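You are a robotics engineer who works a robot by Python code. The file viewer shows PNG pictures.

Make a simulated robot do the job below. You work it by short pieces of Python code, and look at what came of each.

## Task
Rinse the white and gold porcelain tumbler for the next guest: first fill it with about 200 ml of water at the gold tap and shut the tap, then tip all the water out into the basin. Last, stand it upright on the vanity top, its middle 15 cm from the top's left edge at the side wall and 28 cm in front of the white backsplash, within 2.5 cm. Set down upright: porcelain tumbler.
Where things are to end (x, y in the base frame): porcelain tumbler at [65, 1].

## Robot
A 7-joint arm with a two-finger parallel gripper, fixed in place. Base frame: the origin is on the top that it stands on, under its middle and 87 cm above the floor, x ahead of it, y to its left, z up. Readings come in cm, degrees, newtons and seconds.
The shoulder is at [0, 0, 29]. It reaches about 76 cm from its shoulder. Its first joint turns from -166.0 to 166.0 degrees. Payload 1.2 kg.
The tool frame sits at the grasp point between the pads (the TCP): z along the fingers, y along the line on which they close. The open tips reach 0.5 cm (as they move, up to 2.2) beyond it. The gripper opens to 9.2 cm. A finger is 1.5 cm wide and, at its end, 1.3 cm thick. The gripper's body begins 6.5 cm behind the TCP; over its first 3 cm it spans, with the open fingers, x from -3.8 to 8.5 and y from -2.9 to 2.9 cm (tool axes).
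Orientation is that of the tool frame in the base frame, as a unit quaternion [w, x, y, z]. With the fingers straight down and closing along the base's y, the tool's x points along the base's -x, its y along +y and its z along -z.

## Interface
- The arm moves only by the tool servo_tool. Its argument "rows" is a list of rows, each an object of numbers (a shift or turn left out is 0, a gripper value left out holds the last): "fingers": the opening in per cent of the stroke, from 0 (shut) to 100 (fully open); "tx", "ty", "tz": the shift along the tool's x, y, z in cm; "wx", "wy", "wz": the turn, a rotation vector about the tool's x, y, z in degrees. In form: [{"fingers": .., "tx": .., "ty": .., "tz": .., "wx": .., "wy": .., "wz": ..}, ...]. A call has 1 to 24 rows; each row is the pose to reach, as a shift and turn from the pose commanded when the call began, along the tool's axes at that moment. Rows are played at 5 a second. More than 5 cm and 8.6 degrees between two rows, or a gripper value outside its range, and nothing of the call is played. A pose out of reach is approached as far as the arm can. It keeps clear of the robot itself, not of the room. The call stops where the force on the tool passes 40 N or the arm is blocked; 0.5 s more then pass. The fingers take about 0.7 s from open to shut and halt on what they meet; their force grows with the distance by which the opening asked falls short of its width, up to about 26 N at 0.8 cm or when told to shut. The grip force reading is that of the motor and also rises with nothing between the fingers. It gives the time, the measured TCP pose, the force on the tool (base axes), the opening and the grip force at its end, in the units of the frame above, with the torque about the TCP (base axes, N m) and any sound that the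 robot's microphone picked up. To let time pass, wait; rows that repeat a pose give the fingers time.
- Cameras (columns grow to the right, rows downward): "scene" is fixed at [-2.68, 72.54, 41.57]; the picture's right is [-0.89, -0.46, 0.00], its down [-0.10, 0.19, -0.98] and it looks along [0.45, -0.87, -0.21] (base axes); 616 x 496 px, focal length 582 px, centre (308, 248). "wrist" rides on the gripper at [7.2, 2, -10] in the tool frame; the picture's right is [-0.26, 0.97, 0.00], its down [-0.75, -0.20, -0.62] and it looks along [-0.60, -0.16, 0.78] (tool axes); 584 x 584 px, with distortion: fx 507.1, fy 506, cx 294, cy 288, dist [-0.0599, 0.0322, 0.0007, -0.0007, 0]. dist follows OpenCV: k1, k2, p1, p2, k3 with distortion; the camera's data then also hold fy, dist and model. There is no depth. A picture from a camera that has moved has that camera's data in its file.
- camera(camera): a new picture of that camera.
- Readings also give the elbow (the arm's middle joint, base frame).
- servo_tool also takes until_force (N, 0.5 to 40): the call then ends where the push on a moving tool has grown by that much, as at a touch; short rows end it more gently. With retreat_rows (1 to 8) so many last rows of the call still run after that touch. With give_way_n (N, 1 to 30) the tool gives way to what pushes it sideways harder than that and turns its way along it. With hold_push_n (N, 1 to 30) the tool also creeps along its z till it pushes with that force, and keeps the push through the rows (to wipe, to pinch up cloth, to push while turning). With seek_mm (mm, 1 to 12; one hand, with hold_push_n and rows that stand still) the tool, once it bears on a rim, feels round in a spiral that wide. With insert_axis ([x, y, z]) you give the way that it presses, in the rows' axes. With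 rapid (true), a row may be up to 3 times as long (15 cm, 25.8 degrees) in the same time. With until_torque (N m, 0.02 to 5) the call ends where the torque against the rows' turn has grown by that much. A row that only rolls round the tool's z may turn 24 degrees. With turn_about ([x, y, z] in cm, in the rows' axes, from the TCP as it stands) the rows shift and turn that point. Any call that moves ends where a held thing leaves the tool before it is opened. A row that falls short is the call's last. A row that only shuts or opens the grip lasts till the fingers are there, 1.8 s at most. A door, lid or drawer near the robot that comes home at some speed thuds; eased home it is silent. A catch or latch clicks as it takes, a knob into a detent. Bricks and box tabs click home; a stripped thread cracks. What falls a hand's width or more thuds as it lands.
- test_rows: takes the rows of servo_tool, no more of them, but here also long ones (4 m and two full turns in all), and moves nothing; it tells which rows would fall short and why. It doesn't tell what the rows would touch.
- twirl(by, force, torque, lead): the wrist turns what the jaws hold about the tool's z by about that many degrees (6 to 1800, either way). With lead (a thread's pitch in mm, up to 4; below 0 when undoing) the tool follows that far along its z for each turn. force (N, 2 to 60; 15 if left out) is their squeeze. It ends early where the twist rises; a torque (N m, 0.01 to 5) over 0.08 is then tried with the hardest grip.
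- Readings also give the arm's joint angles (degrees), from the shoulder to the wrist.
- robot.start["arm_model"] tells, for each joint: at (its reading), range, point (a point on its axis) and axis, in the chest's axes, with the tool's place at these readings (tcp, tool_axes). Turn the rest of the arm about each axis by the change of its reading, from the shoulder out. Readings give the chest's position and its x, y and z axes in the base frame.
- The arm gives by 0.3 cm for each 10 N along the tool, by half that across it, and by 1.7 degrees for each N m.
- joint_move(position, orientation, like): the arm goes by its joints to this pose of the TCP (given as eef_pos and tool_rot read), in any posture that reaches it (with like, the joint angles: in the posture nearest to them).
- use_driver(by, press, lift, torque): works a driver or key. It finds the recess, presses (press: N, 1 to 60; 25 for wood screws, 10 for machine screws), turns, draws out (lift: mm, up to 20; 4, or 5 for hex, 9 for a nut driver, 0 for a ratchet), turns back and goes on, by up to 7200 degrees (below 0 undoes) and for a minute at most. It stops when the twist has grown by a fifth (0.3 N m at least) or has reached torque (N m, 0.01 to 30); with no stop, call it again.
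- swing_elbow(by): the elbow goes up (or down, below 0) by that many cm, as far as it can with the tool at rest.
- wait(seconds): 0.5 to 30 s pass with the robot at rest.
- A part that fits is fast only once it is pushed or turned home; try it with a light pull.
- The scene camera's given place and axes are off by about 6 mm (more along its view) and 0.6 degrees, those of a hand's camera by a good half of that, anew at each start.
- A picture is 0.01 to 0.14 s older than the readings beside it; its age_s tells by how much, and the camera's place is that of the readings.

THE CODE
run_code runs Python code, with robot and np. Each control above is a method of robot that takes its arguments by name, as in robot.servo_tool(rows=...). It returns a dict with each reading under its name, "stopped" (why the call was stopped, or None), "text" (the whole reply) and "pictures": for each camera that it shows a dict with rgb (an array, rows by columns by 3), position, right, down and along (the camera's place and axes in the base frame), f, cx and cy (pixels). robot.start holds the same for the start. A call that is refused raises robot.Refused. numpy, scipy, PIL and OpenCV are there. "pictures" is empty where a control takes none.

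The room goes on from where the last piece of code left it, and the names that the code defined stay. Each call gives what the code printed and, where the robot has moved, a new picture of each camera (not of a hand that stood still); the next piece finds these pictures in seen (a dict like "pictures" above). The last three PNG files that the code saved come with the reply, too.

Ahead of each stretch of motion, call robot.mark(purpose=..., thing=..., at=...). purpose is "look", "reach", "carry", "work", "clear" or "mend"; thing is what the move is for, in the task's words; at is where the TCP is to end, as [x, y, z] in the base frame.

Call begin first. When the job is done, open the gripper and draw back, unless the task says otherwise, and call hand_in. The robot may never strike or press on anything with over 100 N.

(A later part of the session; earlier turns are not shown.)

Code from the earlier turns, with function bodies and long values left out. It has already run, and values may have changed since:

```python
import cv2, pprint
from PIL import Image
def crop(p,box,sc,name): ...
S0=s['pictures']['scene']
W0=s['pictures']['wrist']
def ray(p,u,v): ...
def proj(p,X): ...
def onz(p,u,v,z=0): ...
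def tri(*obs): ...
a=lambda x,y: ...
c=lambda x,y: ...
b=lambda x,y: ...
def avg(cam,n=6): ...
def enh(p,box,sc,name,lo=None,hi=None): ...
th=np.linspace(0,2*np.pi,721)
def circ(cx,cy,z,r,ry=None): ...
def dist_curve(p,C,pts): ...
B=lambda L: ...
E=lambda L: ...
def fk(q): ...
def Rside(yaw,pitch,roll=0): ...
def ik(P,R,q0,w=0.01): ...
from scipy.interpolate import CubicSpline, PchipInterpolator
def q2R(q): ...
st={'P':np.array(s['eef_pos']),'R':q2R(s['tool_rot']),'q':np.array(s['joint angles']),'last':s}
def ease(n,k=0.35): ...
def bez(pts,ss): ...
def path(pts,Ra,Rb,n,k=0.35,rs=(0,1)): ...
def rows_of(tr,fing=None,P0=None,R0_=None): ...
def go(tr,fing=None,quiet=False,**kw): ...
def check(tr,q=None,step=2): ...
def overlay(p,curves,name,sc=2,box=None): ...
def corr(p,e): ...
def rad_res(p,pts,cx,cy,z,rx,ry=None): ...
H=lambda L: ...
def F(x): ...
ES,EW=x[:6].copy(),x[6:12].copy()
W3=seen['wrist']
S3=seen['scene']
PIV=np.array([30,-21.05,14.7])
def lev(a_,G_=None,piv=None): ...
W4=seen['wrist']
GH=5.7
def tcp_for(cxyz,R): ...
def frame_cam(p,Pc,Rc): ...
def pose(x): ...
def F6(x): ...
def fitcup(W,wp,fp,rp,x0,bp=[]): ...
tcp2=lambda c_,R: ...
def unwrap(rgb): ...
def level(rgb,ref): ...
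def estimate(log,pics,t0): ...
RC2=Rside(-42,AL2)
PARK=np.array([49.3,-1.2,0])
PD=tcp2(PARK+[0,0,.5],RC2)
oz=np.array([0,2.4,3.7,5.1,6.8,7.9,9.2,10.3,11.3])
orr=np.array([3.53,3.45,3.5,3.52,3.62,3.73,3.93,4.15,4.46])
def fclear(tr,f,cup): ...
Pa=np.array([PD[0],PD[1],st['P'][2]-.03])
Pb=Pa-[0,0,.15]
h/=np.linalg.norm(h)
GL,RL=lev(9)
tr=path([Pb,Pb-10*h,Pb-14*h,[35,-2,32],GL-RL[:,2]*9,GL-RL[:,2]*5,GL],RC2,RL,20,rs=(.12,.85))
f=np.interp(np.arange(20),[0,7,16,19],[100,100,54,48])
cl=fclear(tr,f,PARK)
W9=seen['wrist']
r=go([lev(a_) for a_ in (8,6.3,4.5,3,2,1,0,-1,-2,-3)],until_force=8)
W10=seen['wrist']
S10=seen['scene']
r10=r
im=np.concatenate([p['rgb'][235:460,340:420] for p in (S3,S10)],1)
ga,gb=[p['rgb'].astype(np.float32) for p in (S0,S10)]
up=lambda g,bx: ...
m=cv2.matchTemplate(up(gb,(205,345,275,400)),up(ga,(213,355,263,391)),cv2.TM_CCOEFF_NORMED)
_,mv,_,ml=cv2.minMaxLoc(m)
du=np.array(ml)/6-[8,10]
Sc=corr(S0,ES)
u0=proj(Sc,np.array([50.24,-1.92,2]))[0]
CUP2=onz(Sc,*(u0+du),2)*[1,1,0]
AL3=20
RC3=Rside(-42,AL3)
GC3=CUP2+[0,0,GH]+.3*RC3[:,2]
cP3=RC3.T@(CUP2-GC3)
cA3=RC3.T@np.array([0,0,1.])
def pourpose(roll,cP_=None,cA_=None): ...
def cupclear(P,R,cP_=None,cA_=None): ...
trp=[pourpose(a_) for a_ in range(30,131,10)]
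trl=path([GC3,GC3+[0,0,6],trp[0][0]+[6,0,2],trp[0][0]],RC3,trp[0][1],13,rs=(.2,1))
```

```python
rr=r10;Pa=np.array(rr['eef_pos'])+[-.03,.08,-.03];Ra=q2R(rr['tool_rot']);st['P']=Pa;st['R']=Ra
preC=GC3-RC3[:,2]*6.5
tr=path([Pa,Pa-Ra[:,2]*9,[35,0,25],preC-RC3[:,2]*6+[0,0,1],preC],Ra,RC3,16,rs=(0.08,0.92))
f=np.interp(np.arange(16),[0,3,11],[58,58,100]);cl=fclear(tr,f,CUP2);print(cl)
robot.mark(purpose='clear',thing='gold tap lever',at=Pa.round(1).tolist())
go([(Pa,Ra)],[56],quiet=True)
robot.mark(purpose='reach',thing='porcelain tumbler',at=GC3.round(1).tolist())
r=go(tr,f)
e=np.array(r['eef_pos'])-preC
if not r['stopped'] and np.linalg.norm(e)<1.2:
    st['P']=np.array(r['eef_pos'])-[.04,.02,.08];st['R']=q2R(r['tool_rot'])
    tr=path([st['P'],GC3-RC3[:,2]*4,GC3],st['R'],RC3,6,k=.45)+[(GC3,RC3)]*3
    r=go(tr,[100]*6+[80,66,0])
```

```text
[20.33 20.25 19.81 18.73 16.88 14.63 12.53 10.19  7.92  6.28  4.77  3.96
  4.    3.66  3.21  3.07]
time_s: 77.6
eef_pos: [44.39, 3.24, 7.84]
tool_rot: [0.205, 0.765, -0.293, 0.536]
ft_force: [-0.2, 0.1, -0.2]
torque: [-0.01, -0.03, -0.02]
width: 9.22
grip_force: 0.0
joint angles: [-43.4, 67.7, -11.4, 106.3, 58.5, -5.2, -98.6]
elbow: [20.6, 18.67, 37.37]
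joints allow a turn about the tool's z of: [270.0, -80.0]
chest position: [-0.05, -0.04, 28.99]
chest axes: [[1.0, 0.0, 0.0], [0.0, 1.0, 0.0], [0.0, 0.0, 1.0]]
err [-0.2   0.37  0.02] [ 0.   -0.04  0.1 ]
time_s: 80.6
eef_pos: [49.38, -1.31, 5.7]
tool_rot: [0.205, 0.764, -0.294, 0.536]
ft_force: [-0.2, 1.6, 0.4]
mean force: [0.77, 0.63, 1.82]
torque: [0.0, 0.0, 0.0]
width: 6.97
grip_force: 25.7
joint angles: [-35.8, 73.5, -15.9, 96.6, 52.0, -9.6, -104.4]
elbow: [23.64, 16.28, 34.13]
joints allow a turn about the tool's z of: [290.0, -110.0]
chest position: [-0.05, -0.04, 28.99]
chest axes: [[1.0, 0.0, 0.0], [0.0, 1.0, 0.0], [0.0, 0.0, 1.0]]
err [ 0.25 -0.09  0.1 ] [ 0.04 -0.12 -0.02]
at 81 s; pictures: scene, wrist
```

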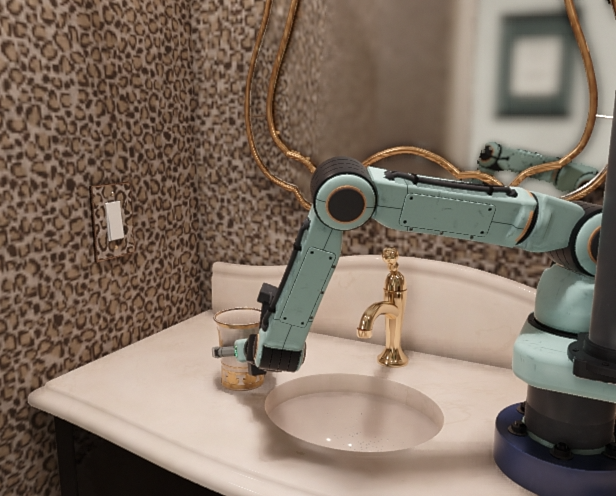

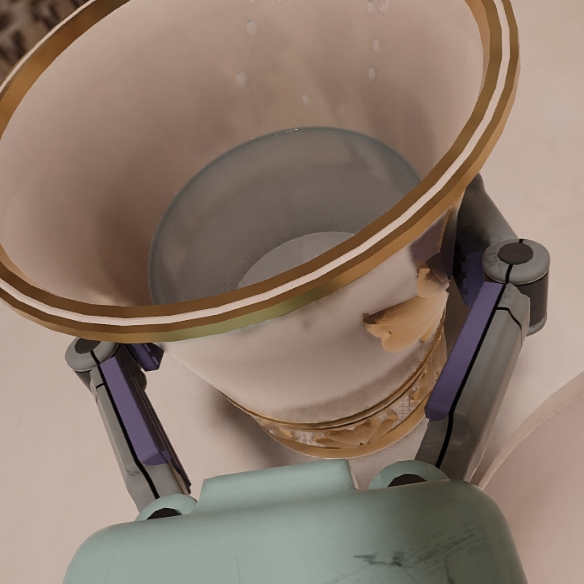

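```python
W11=corr(seen['wrist'],EW);r11=r
st['P']=np.array(r['eef_pos'])-[.05,.02,.1]
def pourpose(roll,cP_=None,cA_=None):
    cP_=cP3 if cP_ is None else cP_;cA_=cA3 if cA_ is None else cA_
    R=Rside(-62,np.interp(roll,[0,130],[AL3,12]),roll);A=R@cA_
    dn=np.array([0,0,-1.])+A*A[2];dn/=np.linalg.norm(dn)
    L=np.array([np.interp(roll,[25,130],[31.5,31]),np.interp(roll,[25,130],[0.8,2.2]),float(PchipInterpolator([25,60,90,130],[12.8,8.0,5.8,5.0])(roll))])
    return L-4.46*dn-11.3*A-R@cP_,R
p0=pourpose(25);Pa=st['P']
trl=path([Pa,Pa+[0,0,7],p0[0]+[5,0,1.5],p0[0]],RC3,p0[1],13,rs=(.2,1))
rolls=[27,31,36,41,45,49,52.5,56,59.5,63,66.5,70,73.5,77,81,85.5,90.5,96,103,110,117,123.5,128,130]
trp=[pourpose(a_) for a_ in rolls]
print(np.array([cupclear(*p) for p in (trl+trp)[::2]]))
t=robot.test_rows(rows=rows_of((trl+trp)[::2]));print(t['text'])
if 'every row is in reach' in t['text']:
    robot.mark(purpose='carry',thing='porcelain tumbler',at=p0[0].round(1).tolist())
    r=go(trl,0)
```

```text
[[  0.     0.19  14.3 ]
 [  0.     2.05  14.29]
 [  4.11   4.24  13.1 ]
 [ 10.56   4.6   10.66]
 [ 16.95   4.4    8.11]
 [ 22.04   3.98   6.21]
 [ 23.63   3.87   5.64]
 [ 29.32   3.32   5.38]
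 [ 38.82   2.64   5.15]
 [ 46.41   2.37   4.99]
 [ 53.05   2.43   4.82]
 [ 59.68   2.83   4.66]
 [ 66.3    3.39   4.45]
 [ 72.9    4.08   4.21]
 [ 80.89   5.12   3.86]
 [ 90.69   6.69   3.44]
 [103.57   8.13   3.24]
 [115.66   7.79   3.69]
 [121.31   7.65   4.07]]
every row is in reach
time_s: 83.7
eef_pos: [37.35, 2.89, 9.46]
tool_rot: [0.187, 0.589, -0.559, 0.554]
ft_force: [-0.8, -0.8, -4.7]
torque: [0.02, 0.04, -0.01]
width: 6.97
grip_force: 25.1
joint angles: [-46.0, 66.0, -4.9, 105.8, 68.7, 18.4, -68.0]
elbow: [19.57, 19.64, 38.16]
joints allow a turn about the tool's z of: [240.0, -110.0]
chest position: [-0.05, -0.04, 28.99]
chest axes: [[1.0, 0.0, -0.0001], [0.0, 1.0, 0.0], [0.0001, 0.0, 1.0]]
err [-0.23  0.16  0.1 ] [-0.04  0.14 -0.11]
at 84 s; pictures: scene, wrist
```

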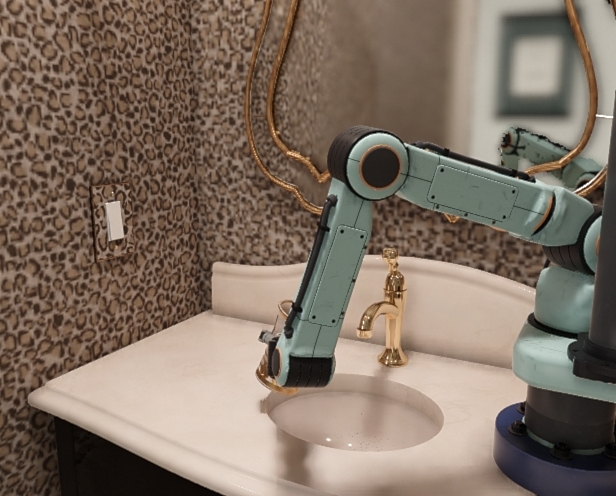

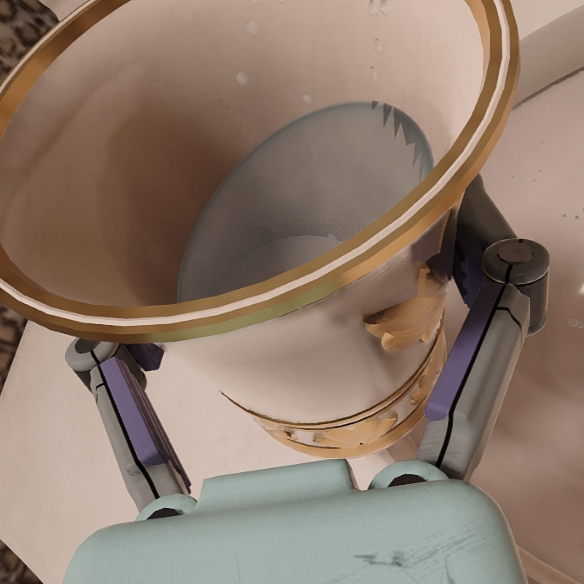

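```python
robot.mark(purpose='work',thing='porcelain tumbler (tip the water into the basin)',at=trp[-1][0].round(1).tolist())
r=go(trp)
w=robot.wait(seconds=1.5);print(w['text'])
```

```text
time_s: 88.9
eef_pos: [33.54, 1.82, 11.77]
tool_rot: [0.352, 0.078, 0.774, -0.521]
ft_force: [-0.5, 0.3, -2.5]
torque: [-0.03, 0.03, -0.01]
width: 6.97
grip_force: 25.2
joint angles: [-54.7, 65.1, -9.7, 116.3, 67.9, 21.5, 45.7]
elbow: [16.45, 22.09, 38.73]
joints allow a turn about the tool's z of: [120.0, -220.0]
chest position: [-0.05, -0.04, 28.99]
chest axes: [[1.0, 0.0, 0.0], [0.0, 1.0, 0.0], [0.0, 0.0, 1.0]]
err [-0.06  0.08  0.11] [-0.    0.22  0.33]
time_s: 90.4
eef_pos: [33.54, 1.81, 11.74]
tool_rot: [0.353, 0.08, 0.773, -0.52]
ft_force: [0.1, -0.1, -2.9]
mean force: [-0.06, 0.01, -2.29]
torque: [-0.04, 0.0, 0.01]
width: 6.97
grip_force: 25.2
joint angles: [-54.7, 65.1, -9.6, 116.4, 67.9, 21.4, 46.1]
elbow: [16.45, 22.09, 38.73]
chest position: [-0.05, -0.04, 28.99]
chest axes: [[1.0, 0.0, 0.0], [0.0, 1.0, 0.0], [0.0, 0.0, 1.0]]
at 90 s; pictures: scene, wrist
```

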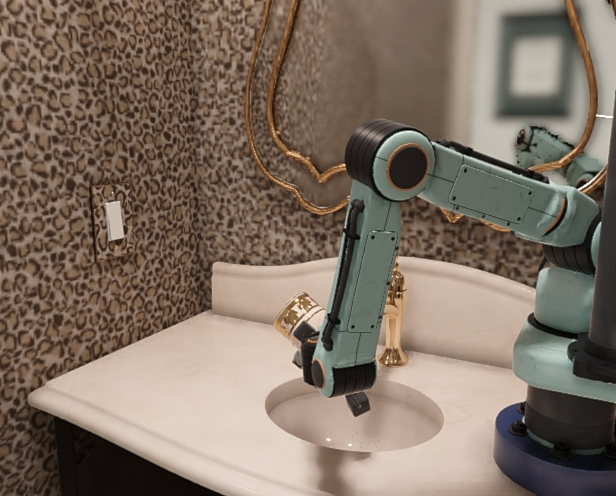

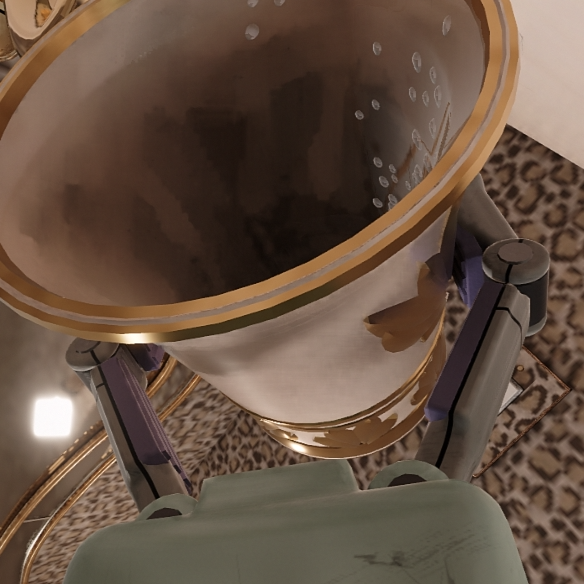

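```python
w11=[(10,80),(55,25),(503,10),(509,60),(492,125),(440,200),(380,250),(300,292),(200,319),(120,321),(50,305),(5,277)]
b11=[(280,441),(310,456),(350,458),(390,446),(420,422)]
f11=fitcup(W11,w11,[],[],[*CUP2,0,0],b11);print(f11.x,f11.fun)
P11=np.array(r11['eef_pos']);R11=q2R(r11['tool_rot']);cP4=R11.T@(np.r_[f11.x[:2],0]-P11);print(cP4,cP3)
if np.linalg.norm(cP4-cP3)>.6: cP4=cP3
RE=Rside(-22,AL3);GOAL=np.array([65.,1.,0]);PE=GOAL-RE@cP4+[0,0,.45];Pa=st['P'];n=24
sr=np.r_[ease(21,.17),1,1,1]
Rs=[Rside(np.interp(u,[.15,1],[-62,-22]),np.interp(u,[0,1],[12,AL3]),130*(1-u)) for u in sr]
tt=np.linspace(0,1,n+1);v=np.interp((tt[1:]+tt[:-1])/2,[0,.08,.3,.52,.72,1],[0,.25,.35,1,1,0]);sp=np.cumsum(v)/v.sum()
tr=list(zip(bez([Pa,Pa+[12,0,0],PE+[-3,0,5.5],PE+[0,0,5],PE],sp),Rs))
print(np.array([np.r_[p[0],cupclear(*p)] for p in tr]));check(tr,step=4)
t=robot.test_rows(rows=rows_of(tr));print(t['text'])
if 'every row is in reach' in t['text'] and min(cupclear(*p)[1:].min() for p in tr[:-4])>2:
    robot.mark(purpose='carry',thing='porcelain tumbler',at=(PE-[0,0,.45]).round(1).tolist())
    r=go(tr)
    if not r['stopped'] and abs(r['width']-6.97)<.08:
        r=go([(PE-[0,0,.15*i],RE) for i in range(1,7)],until_force=3.5)
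```

```text
[49.07 -1.3   0.11  0.3  -0.88] [ 0.17  5.22 -0.65 -3.08 -2.12  1.    2.39  2.23  0.77 -1.27 -1.93 -2.19
 -1.98  0.41  0.96  2.7   3.18]
[-5.44  0.21  1.72] [-5.36  0.    1.65]
[[ 33.76   1.74  11.66 120.4    7.7    4.01]
 [ 34.26   1.74  11.66 117.09   7.9    3.72]
 [ 34.92   1.74  11.66 111.65   8.26   3.36]
 [ 35.63   1.74  11.66 105.21   8.75   3.12]
 [ 36.39   1.73  11.66  98.64   8.98   2.97]
 [ 37.19   1.73  11.66  91.98   8.41   3.15]
 [ 38.05   1.72  11.66  85.28   7.75   3.69]
 [ 39.03   1.7   11.65  78.53   7.14   4.44]
 [ 40.32   1.69  11.65  71.75   6.59   5.36]
 [ 41.93   1.66  11.65  64.95   6.12   6.5 ]
 [ 43.84   1.63  11.63  58.13   5.71   7.94]
 [ 46.07   1.58  11.61  51.29   5.39   9.8 ]
 [ 48.61   1.52  11.58  44.46   5.13  12.17]
 [ 51.14   1.46  11.52  37.61   4.94  14.76]
 [ 53.68   1.4   11.42  30.77   4.81  17.52]
 [ 56.21   1.33  11.27  23.94   4.72  20.37]
 [ 58.73   1.26  11.03  17.11   4.64  23.24]
 [ 61.15   1.2   10.62  10.34   4.47  26.01]
 [ 63.12   1.15   9.97   4.55   4.11  28.21]
 [ 64.49   1.11   8.98   0.98   3.33  29.65]
 [ 65.11   1.1    7.83   0.     2.23  30.2 ]
 [ 65.27   1.1    6.9    0.     1.31  30.3 ]
 [ 65.3    1.1    6.34   0.     0.74  30.31]
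 [ 65.31   1.1    6.15   0.     0.55  30.31]]
0 [33.76  1.74 11.66] [-54.  65. -10. 116.  68.  22.  45.] 0.0 ymin -1.5 zmin 4.6 elb [16. 22. 38.]
4 [36.39  1.73 11.66] [-54.  65. -14. 113.  64.  19.  17.] 0.0 ymin -0.9 zmin 5.8 elb [17. 22. 38.]
8 [40.32  1.69 11.65] [-54.  65. -19. 114.  57.   6. -15.] 0.0 ymin 0.5 zmin 5.8 elb [17. 22. 39.]
12 [48.61  1.52 11.58] [-49.  68. -28. 104.  45.  -6. -55.] 0.0 ymin -1.5 zmin 6.9 elb [19. 20. 38.]
16 [58.73  1.26 11.03] [-41.  76. -40.  84.  26.  -9. -95.] 0.0 ymin -3.8 zmin 8.5 elb [23. 17. 34.]
20 [65.11  1.1   7.83] [ -33.   88.  -47.   63.   15.   -5. -114.] 0.0 ymin -4.7 zmin 6.2 elb [25. 14. 28.]
23 [65.31  1.1   6.15] [ -32.   91.  -47.   59.   16.   -4. -113.] 0.0 ymin -4.7 zmin 4.5 elb [26. 13. 27.]
max step 2.5362788533381804 8.425428416581942
every row is in reach
time_s: 95.7
eef_pos: [65.28, 1.23, 6.28]
tool_rot: [0.109, 0.804, -0.154, 0.563]
ft_force: [0.0, -0.1, -2.7]
torque: [0.02, 0.0, 0.01]
width: 6.97
grip_force: 25.5
joint angles: [-31.7, 89.4, -44.6, 60.0, 17.3, -5.3, -115.2]
elbow: [25.87, 13.2, 27.05]
joints allow a turn about the tool's z of: [360.0, -110.0]
chest position: [-0.05, -0.04, 28.99]
chest axes: [[1.0, 0.0, -0.0001], [0.0, 1.0, 0.0], [0.0001, 0.0, 1.0]]
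err [-0.03  0.13  0.13] [-0.11  0.02  0.24]
time_s: 97.6
eef_pos: [65.49, 1.2, 5.71]
tool_rot: [0.109, 0.803, -0.155, 0.565]
ft_force: [0.6, -0.5, -0.2]
torque: [0.03, -0.06, 0.02]
width: 6.97
grip_force: 25.1
joint angles: [-31.2, 90.6, -44.5, 58.3, 17.7, -4.9, -114.8]
elbow: [25.81, 13.31, 26.44]
joints allow a turn about the tool's z of: [360.0, -110.0]
chest position: [-0.05, -0.04, 28.99]
chest axes: [[1.0, 0.0, 0.0], [0.0, 1.0, 0.0], [0.0, 0.0, 1.0]]
stopped in row 6: the force on the tool changed by as much as was asked; the commanded pose now lies on the row's line, as far along as the tool got
err [0.18 0.1  0.46] [-0.09 -0.24  0.15]
at 98 s; pictures: scene, wrist
```

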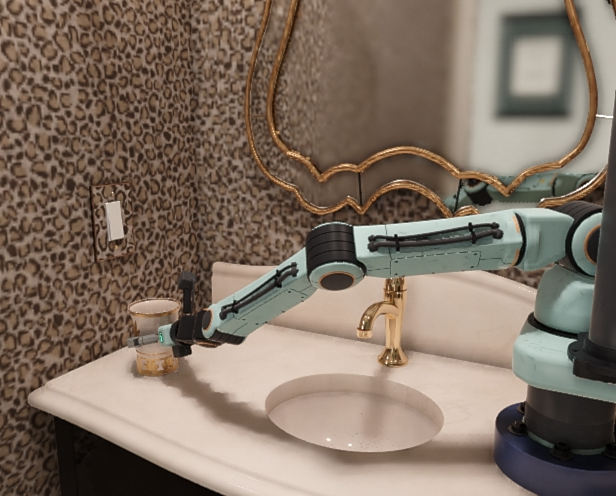

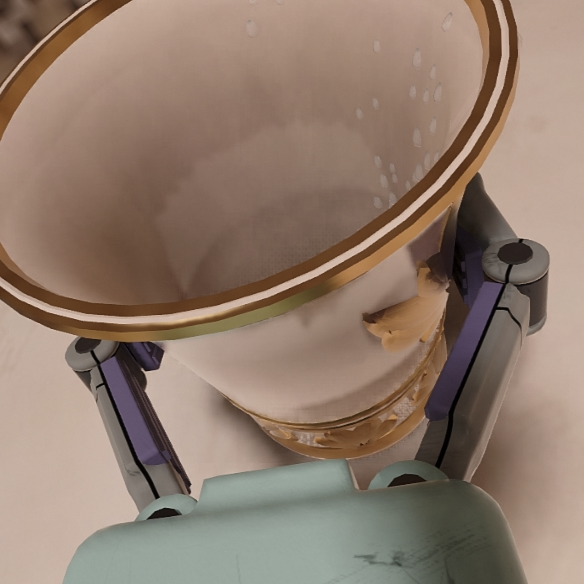

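```python
Pa=st['P'];Ra=st['R'];PZ=Pa-Ra[:,2]*14+[0,0,6]
tr=[(Pa,Ra)]+path([Pa,Pa-Ra[:,2]*7,Pa-Ra[:,2]*12,PZ],Ra,Ra,10,k=.4)
cl=fclear(tr,[100]*11,(Pa+Ra@cP4)*[1,1,0]);print(cl)
robot.mark(purpose='clear',thing='porcelain tumbler',at=PZ.round(1).tolist())
r=go(tr,100)
```

```text
[0.79 0.79 0.81 1.36 2.73 4.38 5.79 7.55 8.95 9.72 9.93]
time_s: 100.8
eef_pos: [53.13, 5.93, 16.53]
tool_rot: [0.109, 0.803, -0.155, 0.565]
ft_force: [-0.7, 1.0, 0.1]
torque: [0.0, 0.02, 0.04]
width: 9.21
grip_force: 0.1
joint angles: [-56.0, 63.4, -46.4, 105.2, 21.2, -15.8, -113.6]
elbow: [16.94, 21.31, 40.12]
joints allow a turn about the tool's z of: [310.0, -90.0]
chest position: [-0.05, -0.04, 28.99]
chest axes: [[1.0, 0.0, 0.0], [0.0, 1.0, 0.0], [0.0, 0.0, 1.0]]
err [-0.13 -0.17  0.09] [-0. -0. -0.]
at 101 s; pictures: scene, wrist
```

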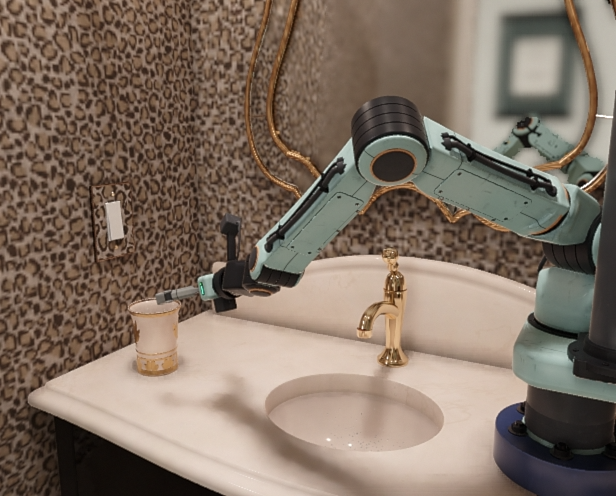

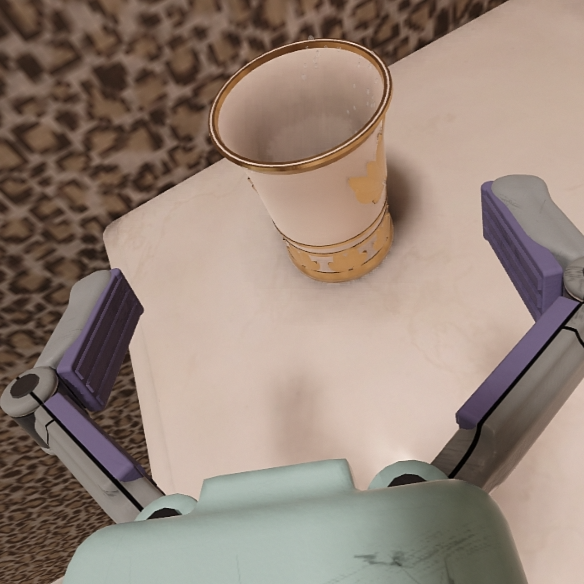

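```python
W12=corr(seen['wrist'],EW);S12=corr(seen['scene'],ES)
print([onz(W12,*p) for p in [(130,211),(200,172),(400,61),(500,6)]])
print([onz(S12,*p) for p in [(60,376),(100,358),(190,317),(211,309)]])
print([onz(corr(W0,EW),u/2,v/2) for u,v in [(700,835),(920,797),(500,280),(590,540)]])
line=lambda x,z:np.array([[x,y,z] for y in np.arange(-27,22,1.)])
cv=[(circ(65,1,11.34,4.33),'red'),(circ(65,1,0,3.53),'blue'),(line(77,0),'lime'),(line(80,0),'cyan'),(line(80,-2),'magenta')]
overlay(W12,cv,'a.png',2);overlay(S12,cv,'b.png',5,(15,250,240,440))
```

```text
[array([77.77, 13.2 ,  0.  ]), array([77.69,  6.86,  0.  ]), array([ 77.68, -11.8 ,   0.  ]), array([ 77.71, -21.66,   0.  ])]
[array([77.13, 11.8 ,  0.  ]), array([77.25,  3.04,  0.  ]), array([ 77.81, -22.96,   0.  ]), array([ 77.26, -29.78,   0.  ])]
[array([ 77.43, -26.69,   0.  ]), array([77.31, -9.58,  0.  ]), array([ 30.16, -27.56,   0.  ]), array([ 47.26, -27.47,   0.  ])]
at 101 s; pictures: a.png, b.png
```

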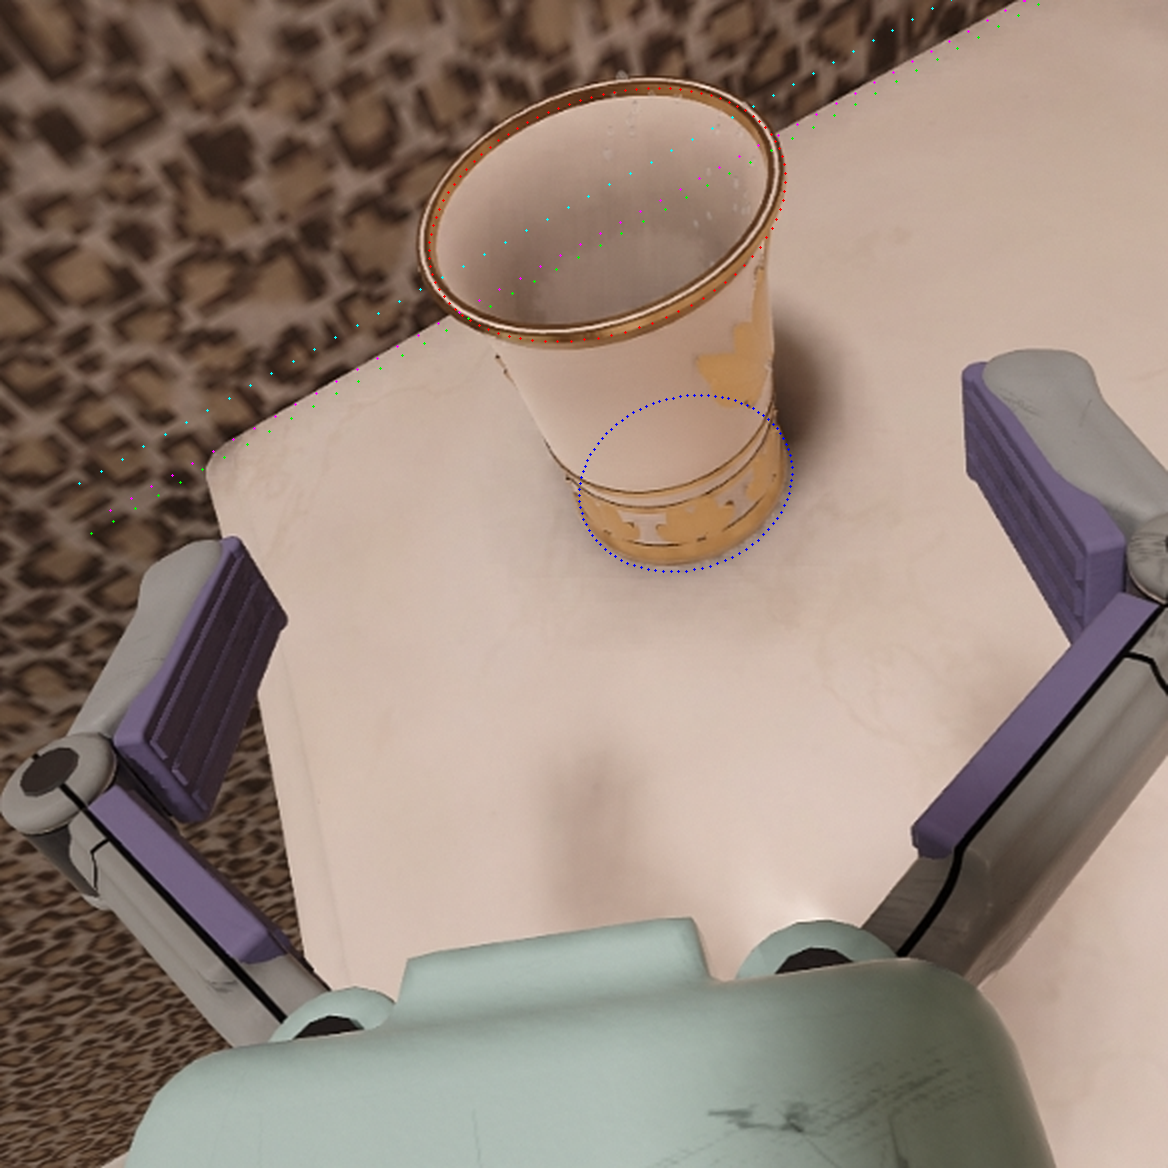

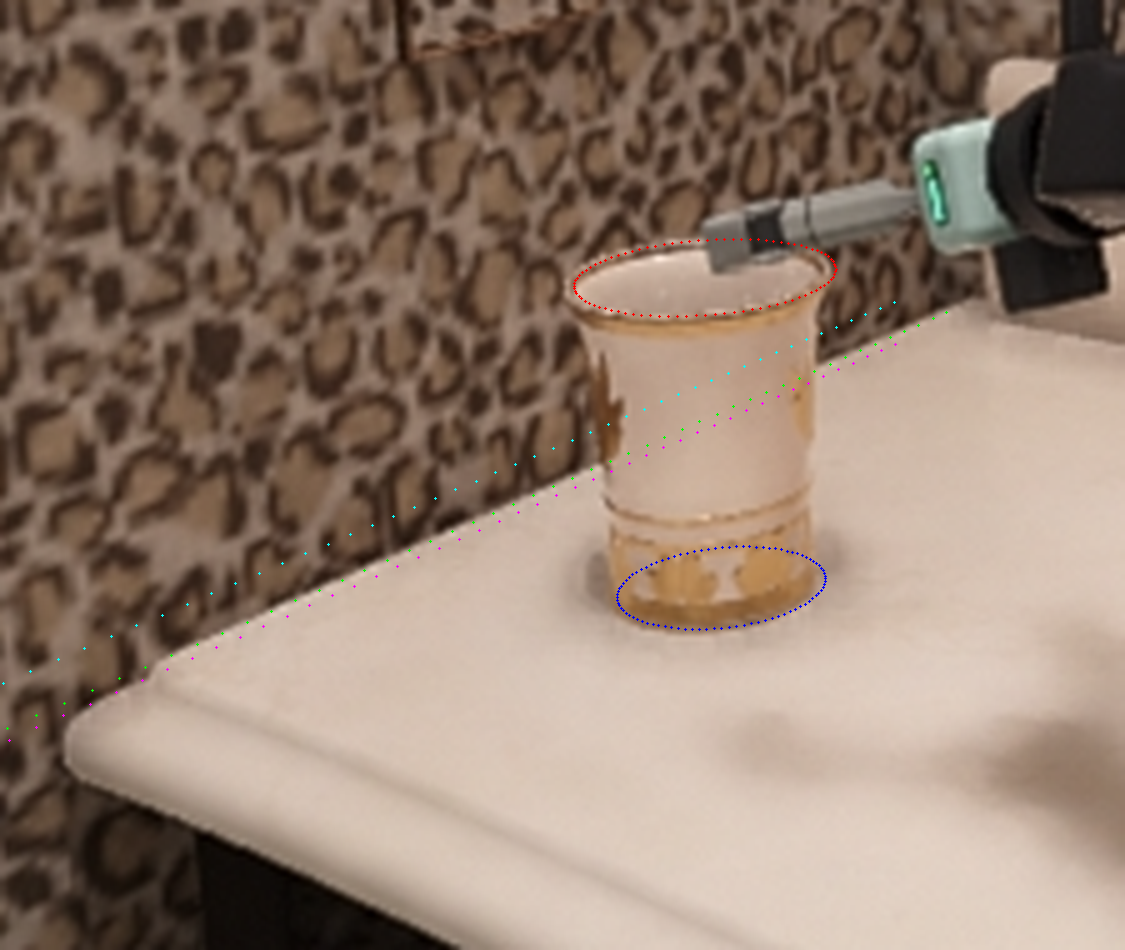

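Request:
hand_in()

```text
Handed in.
```

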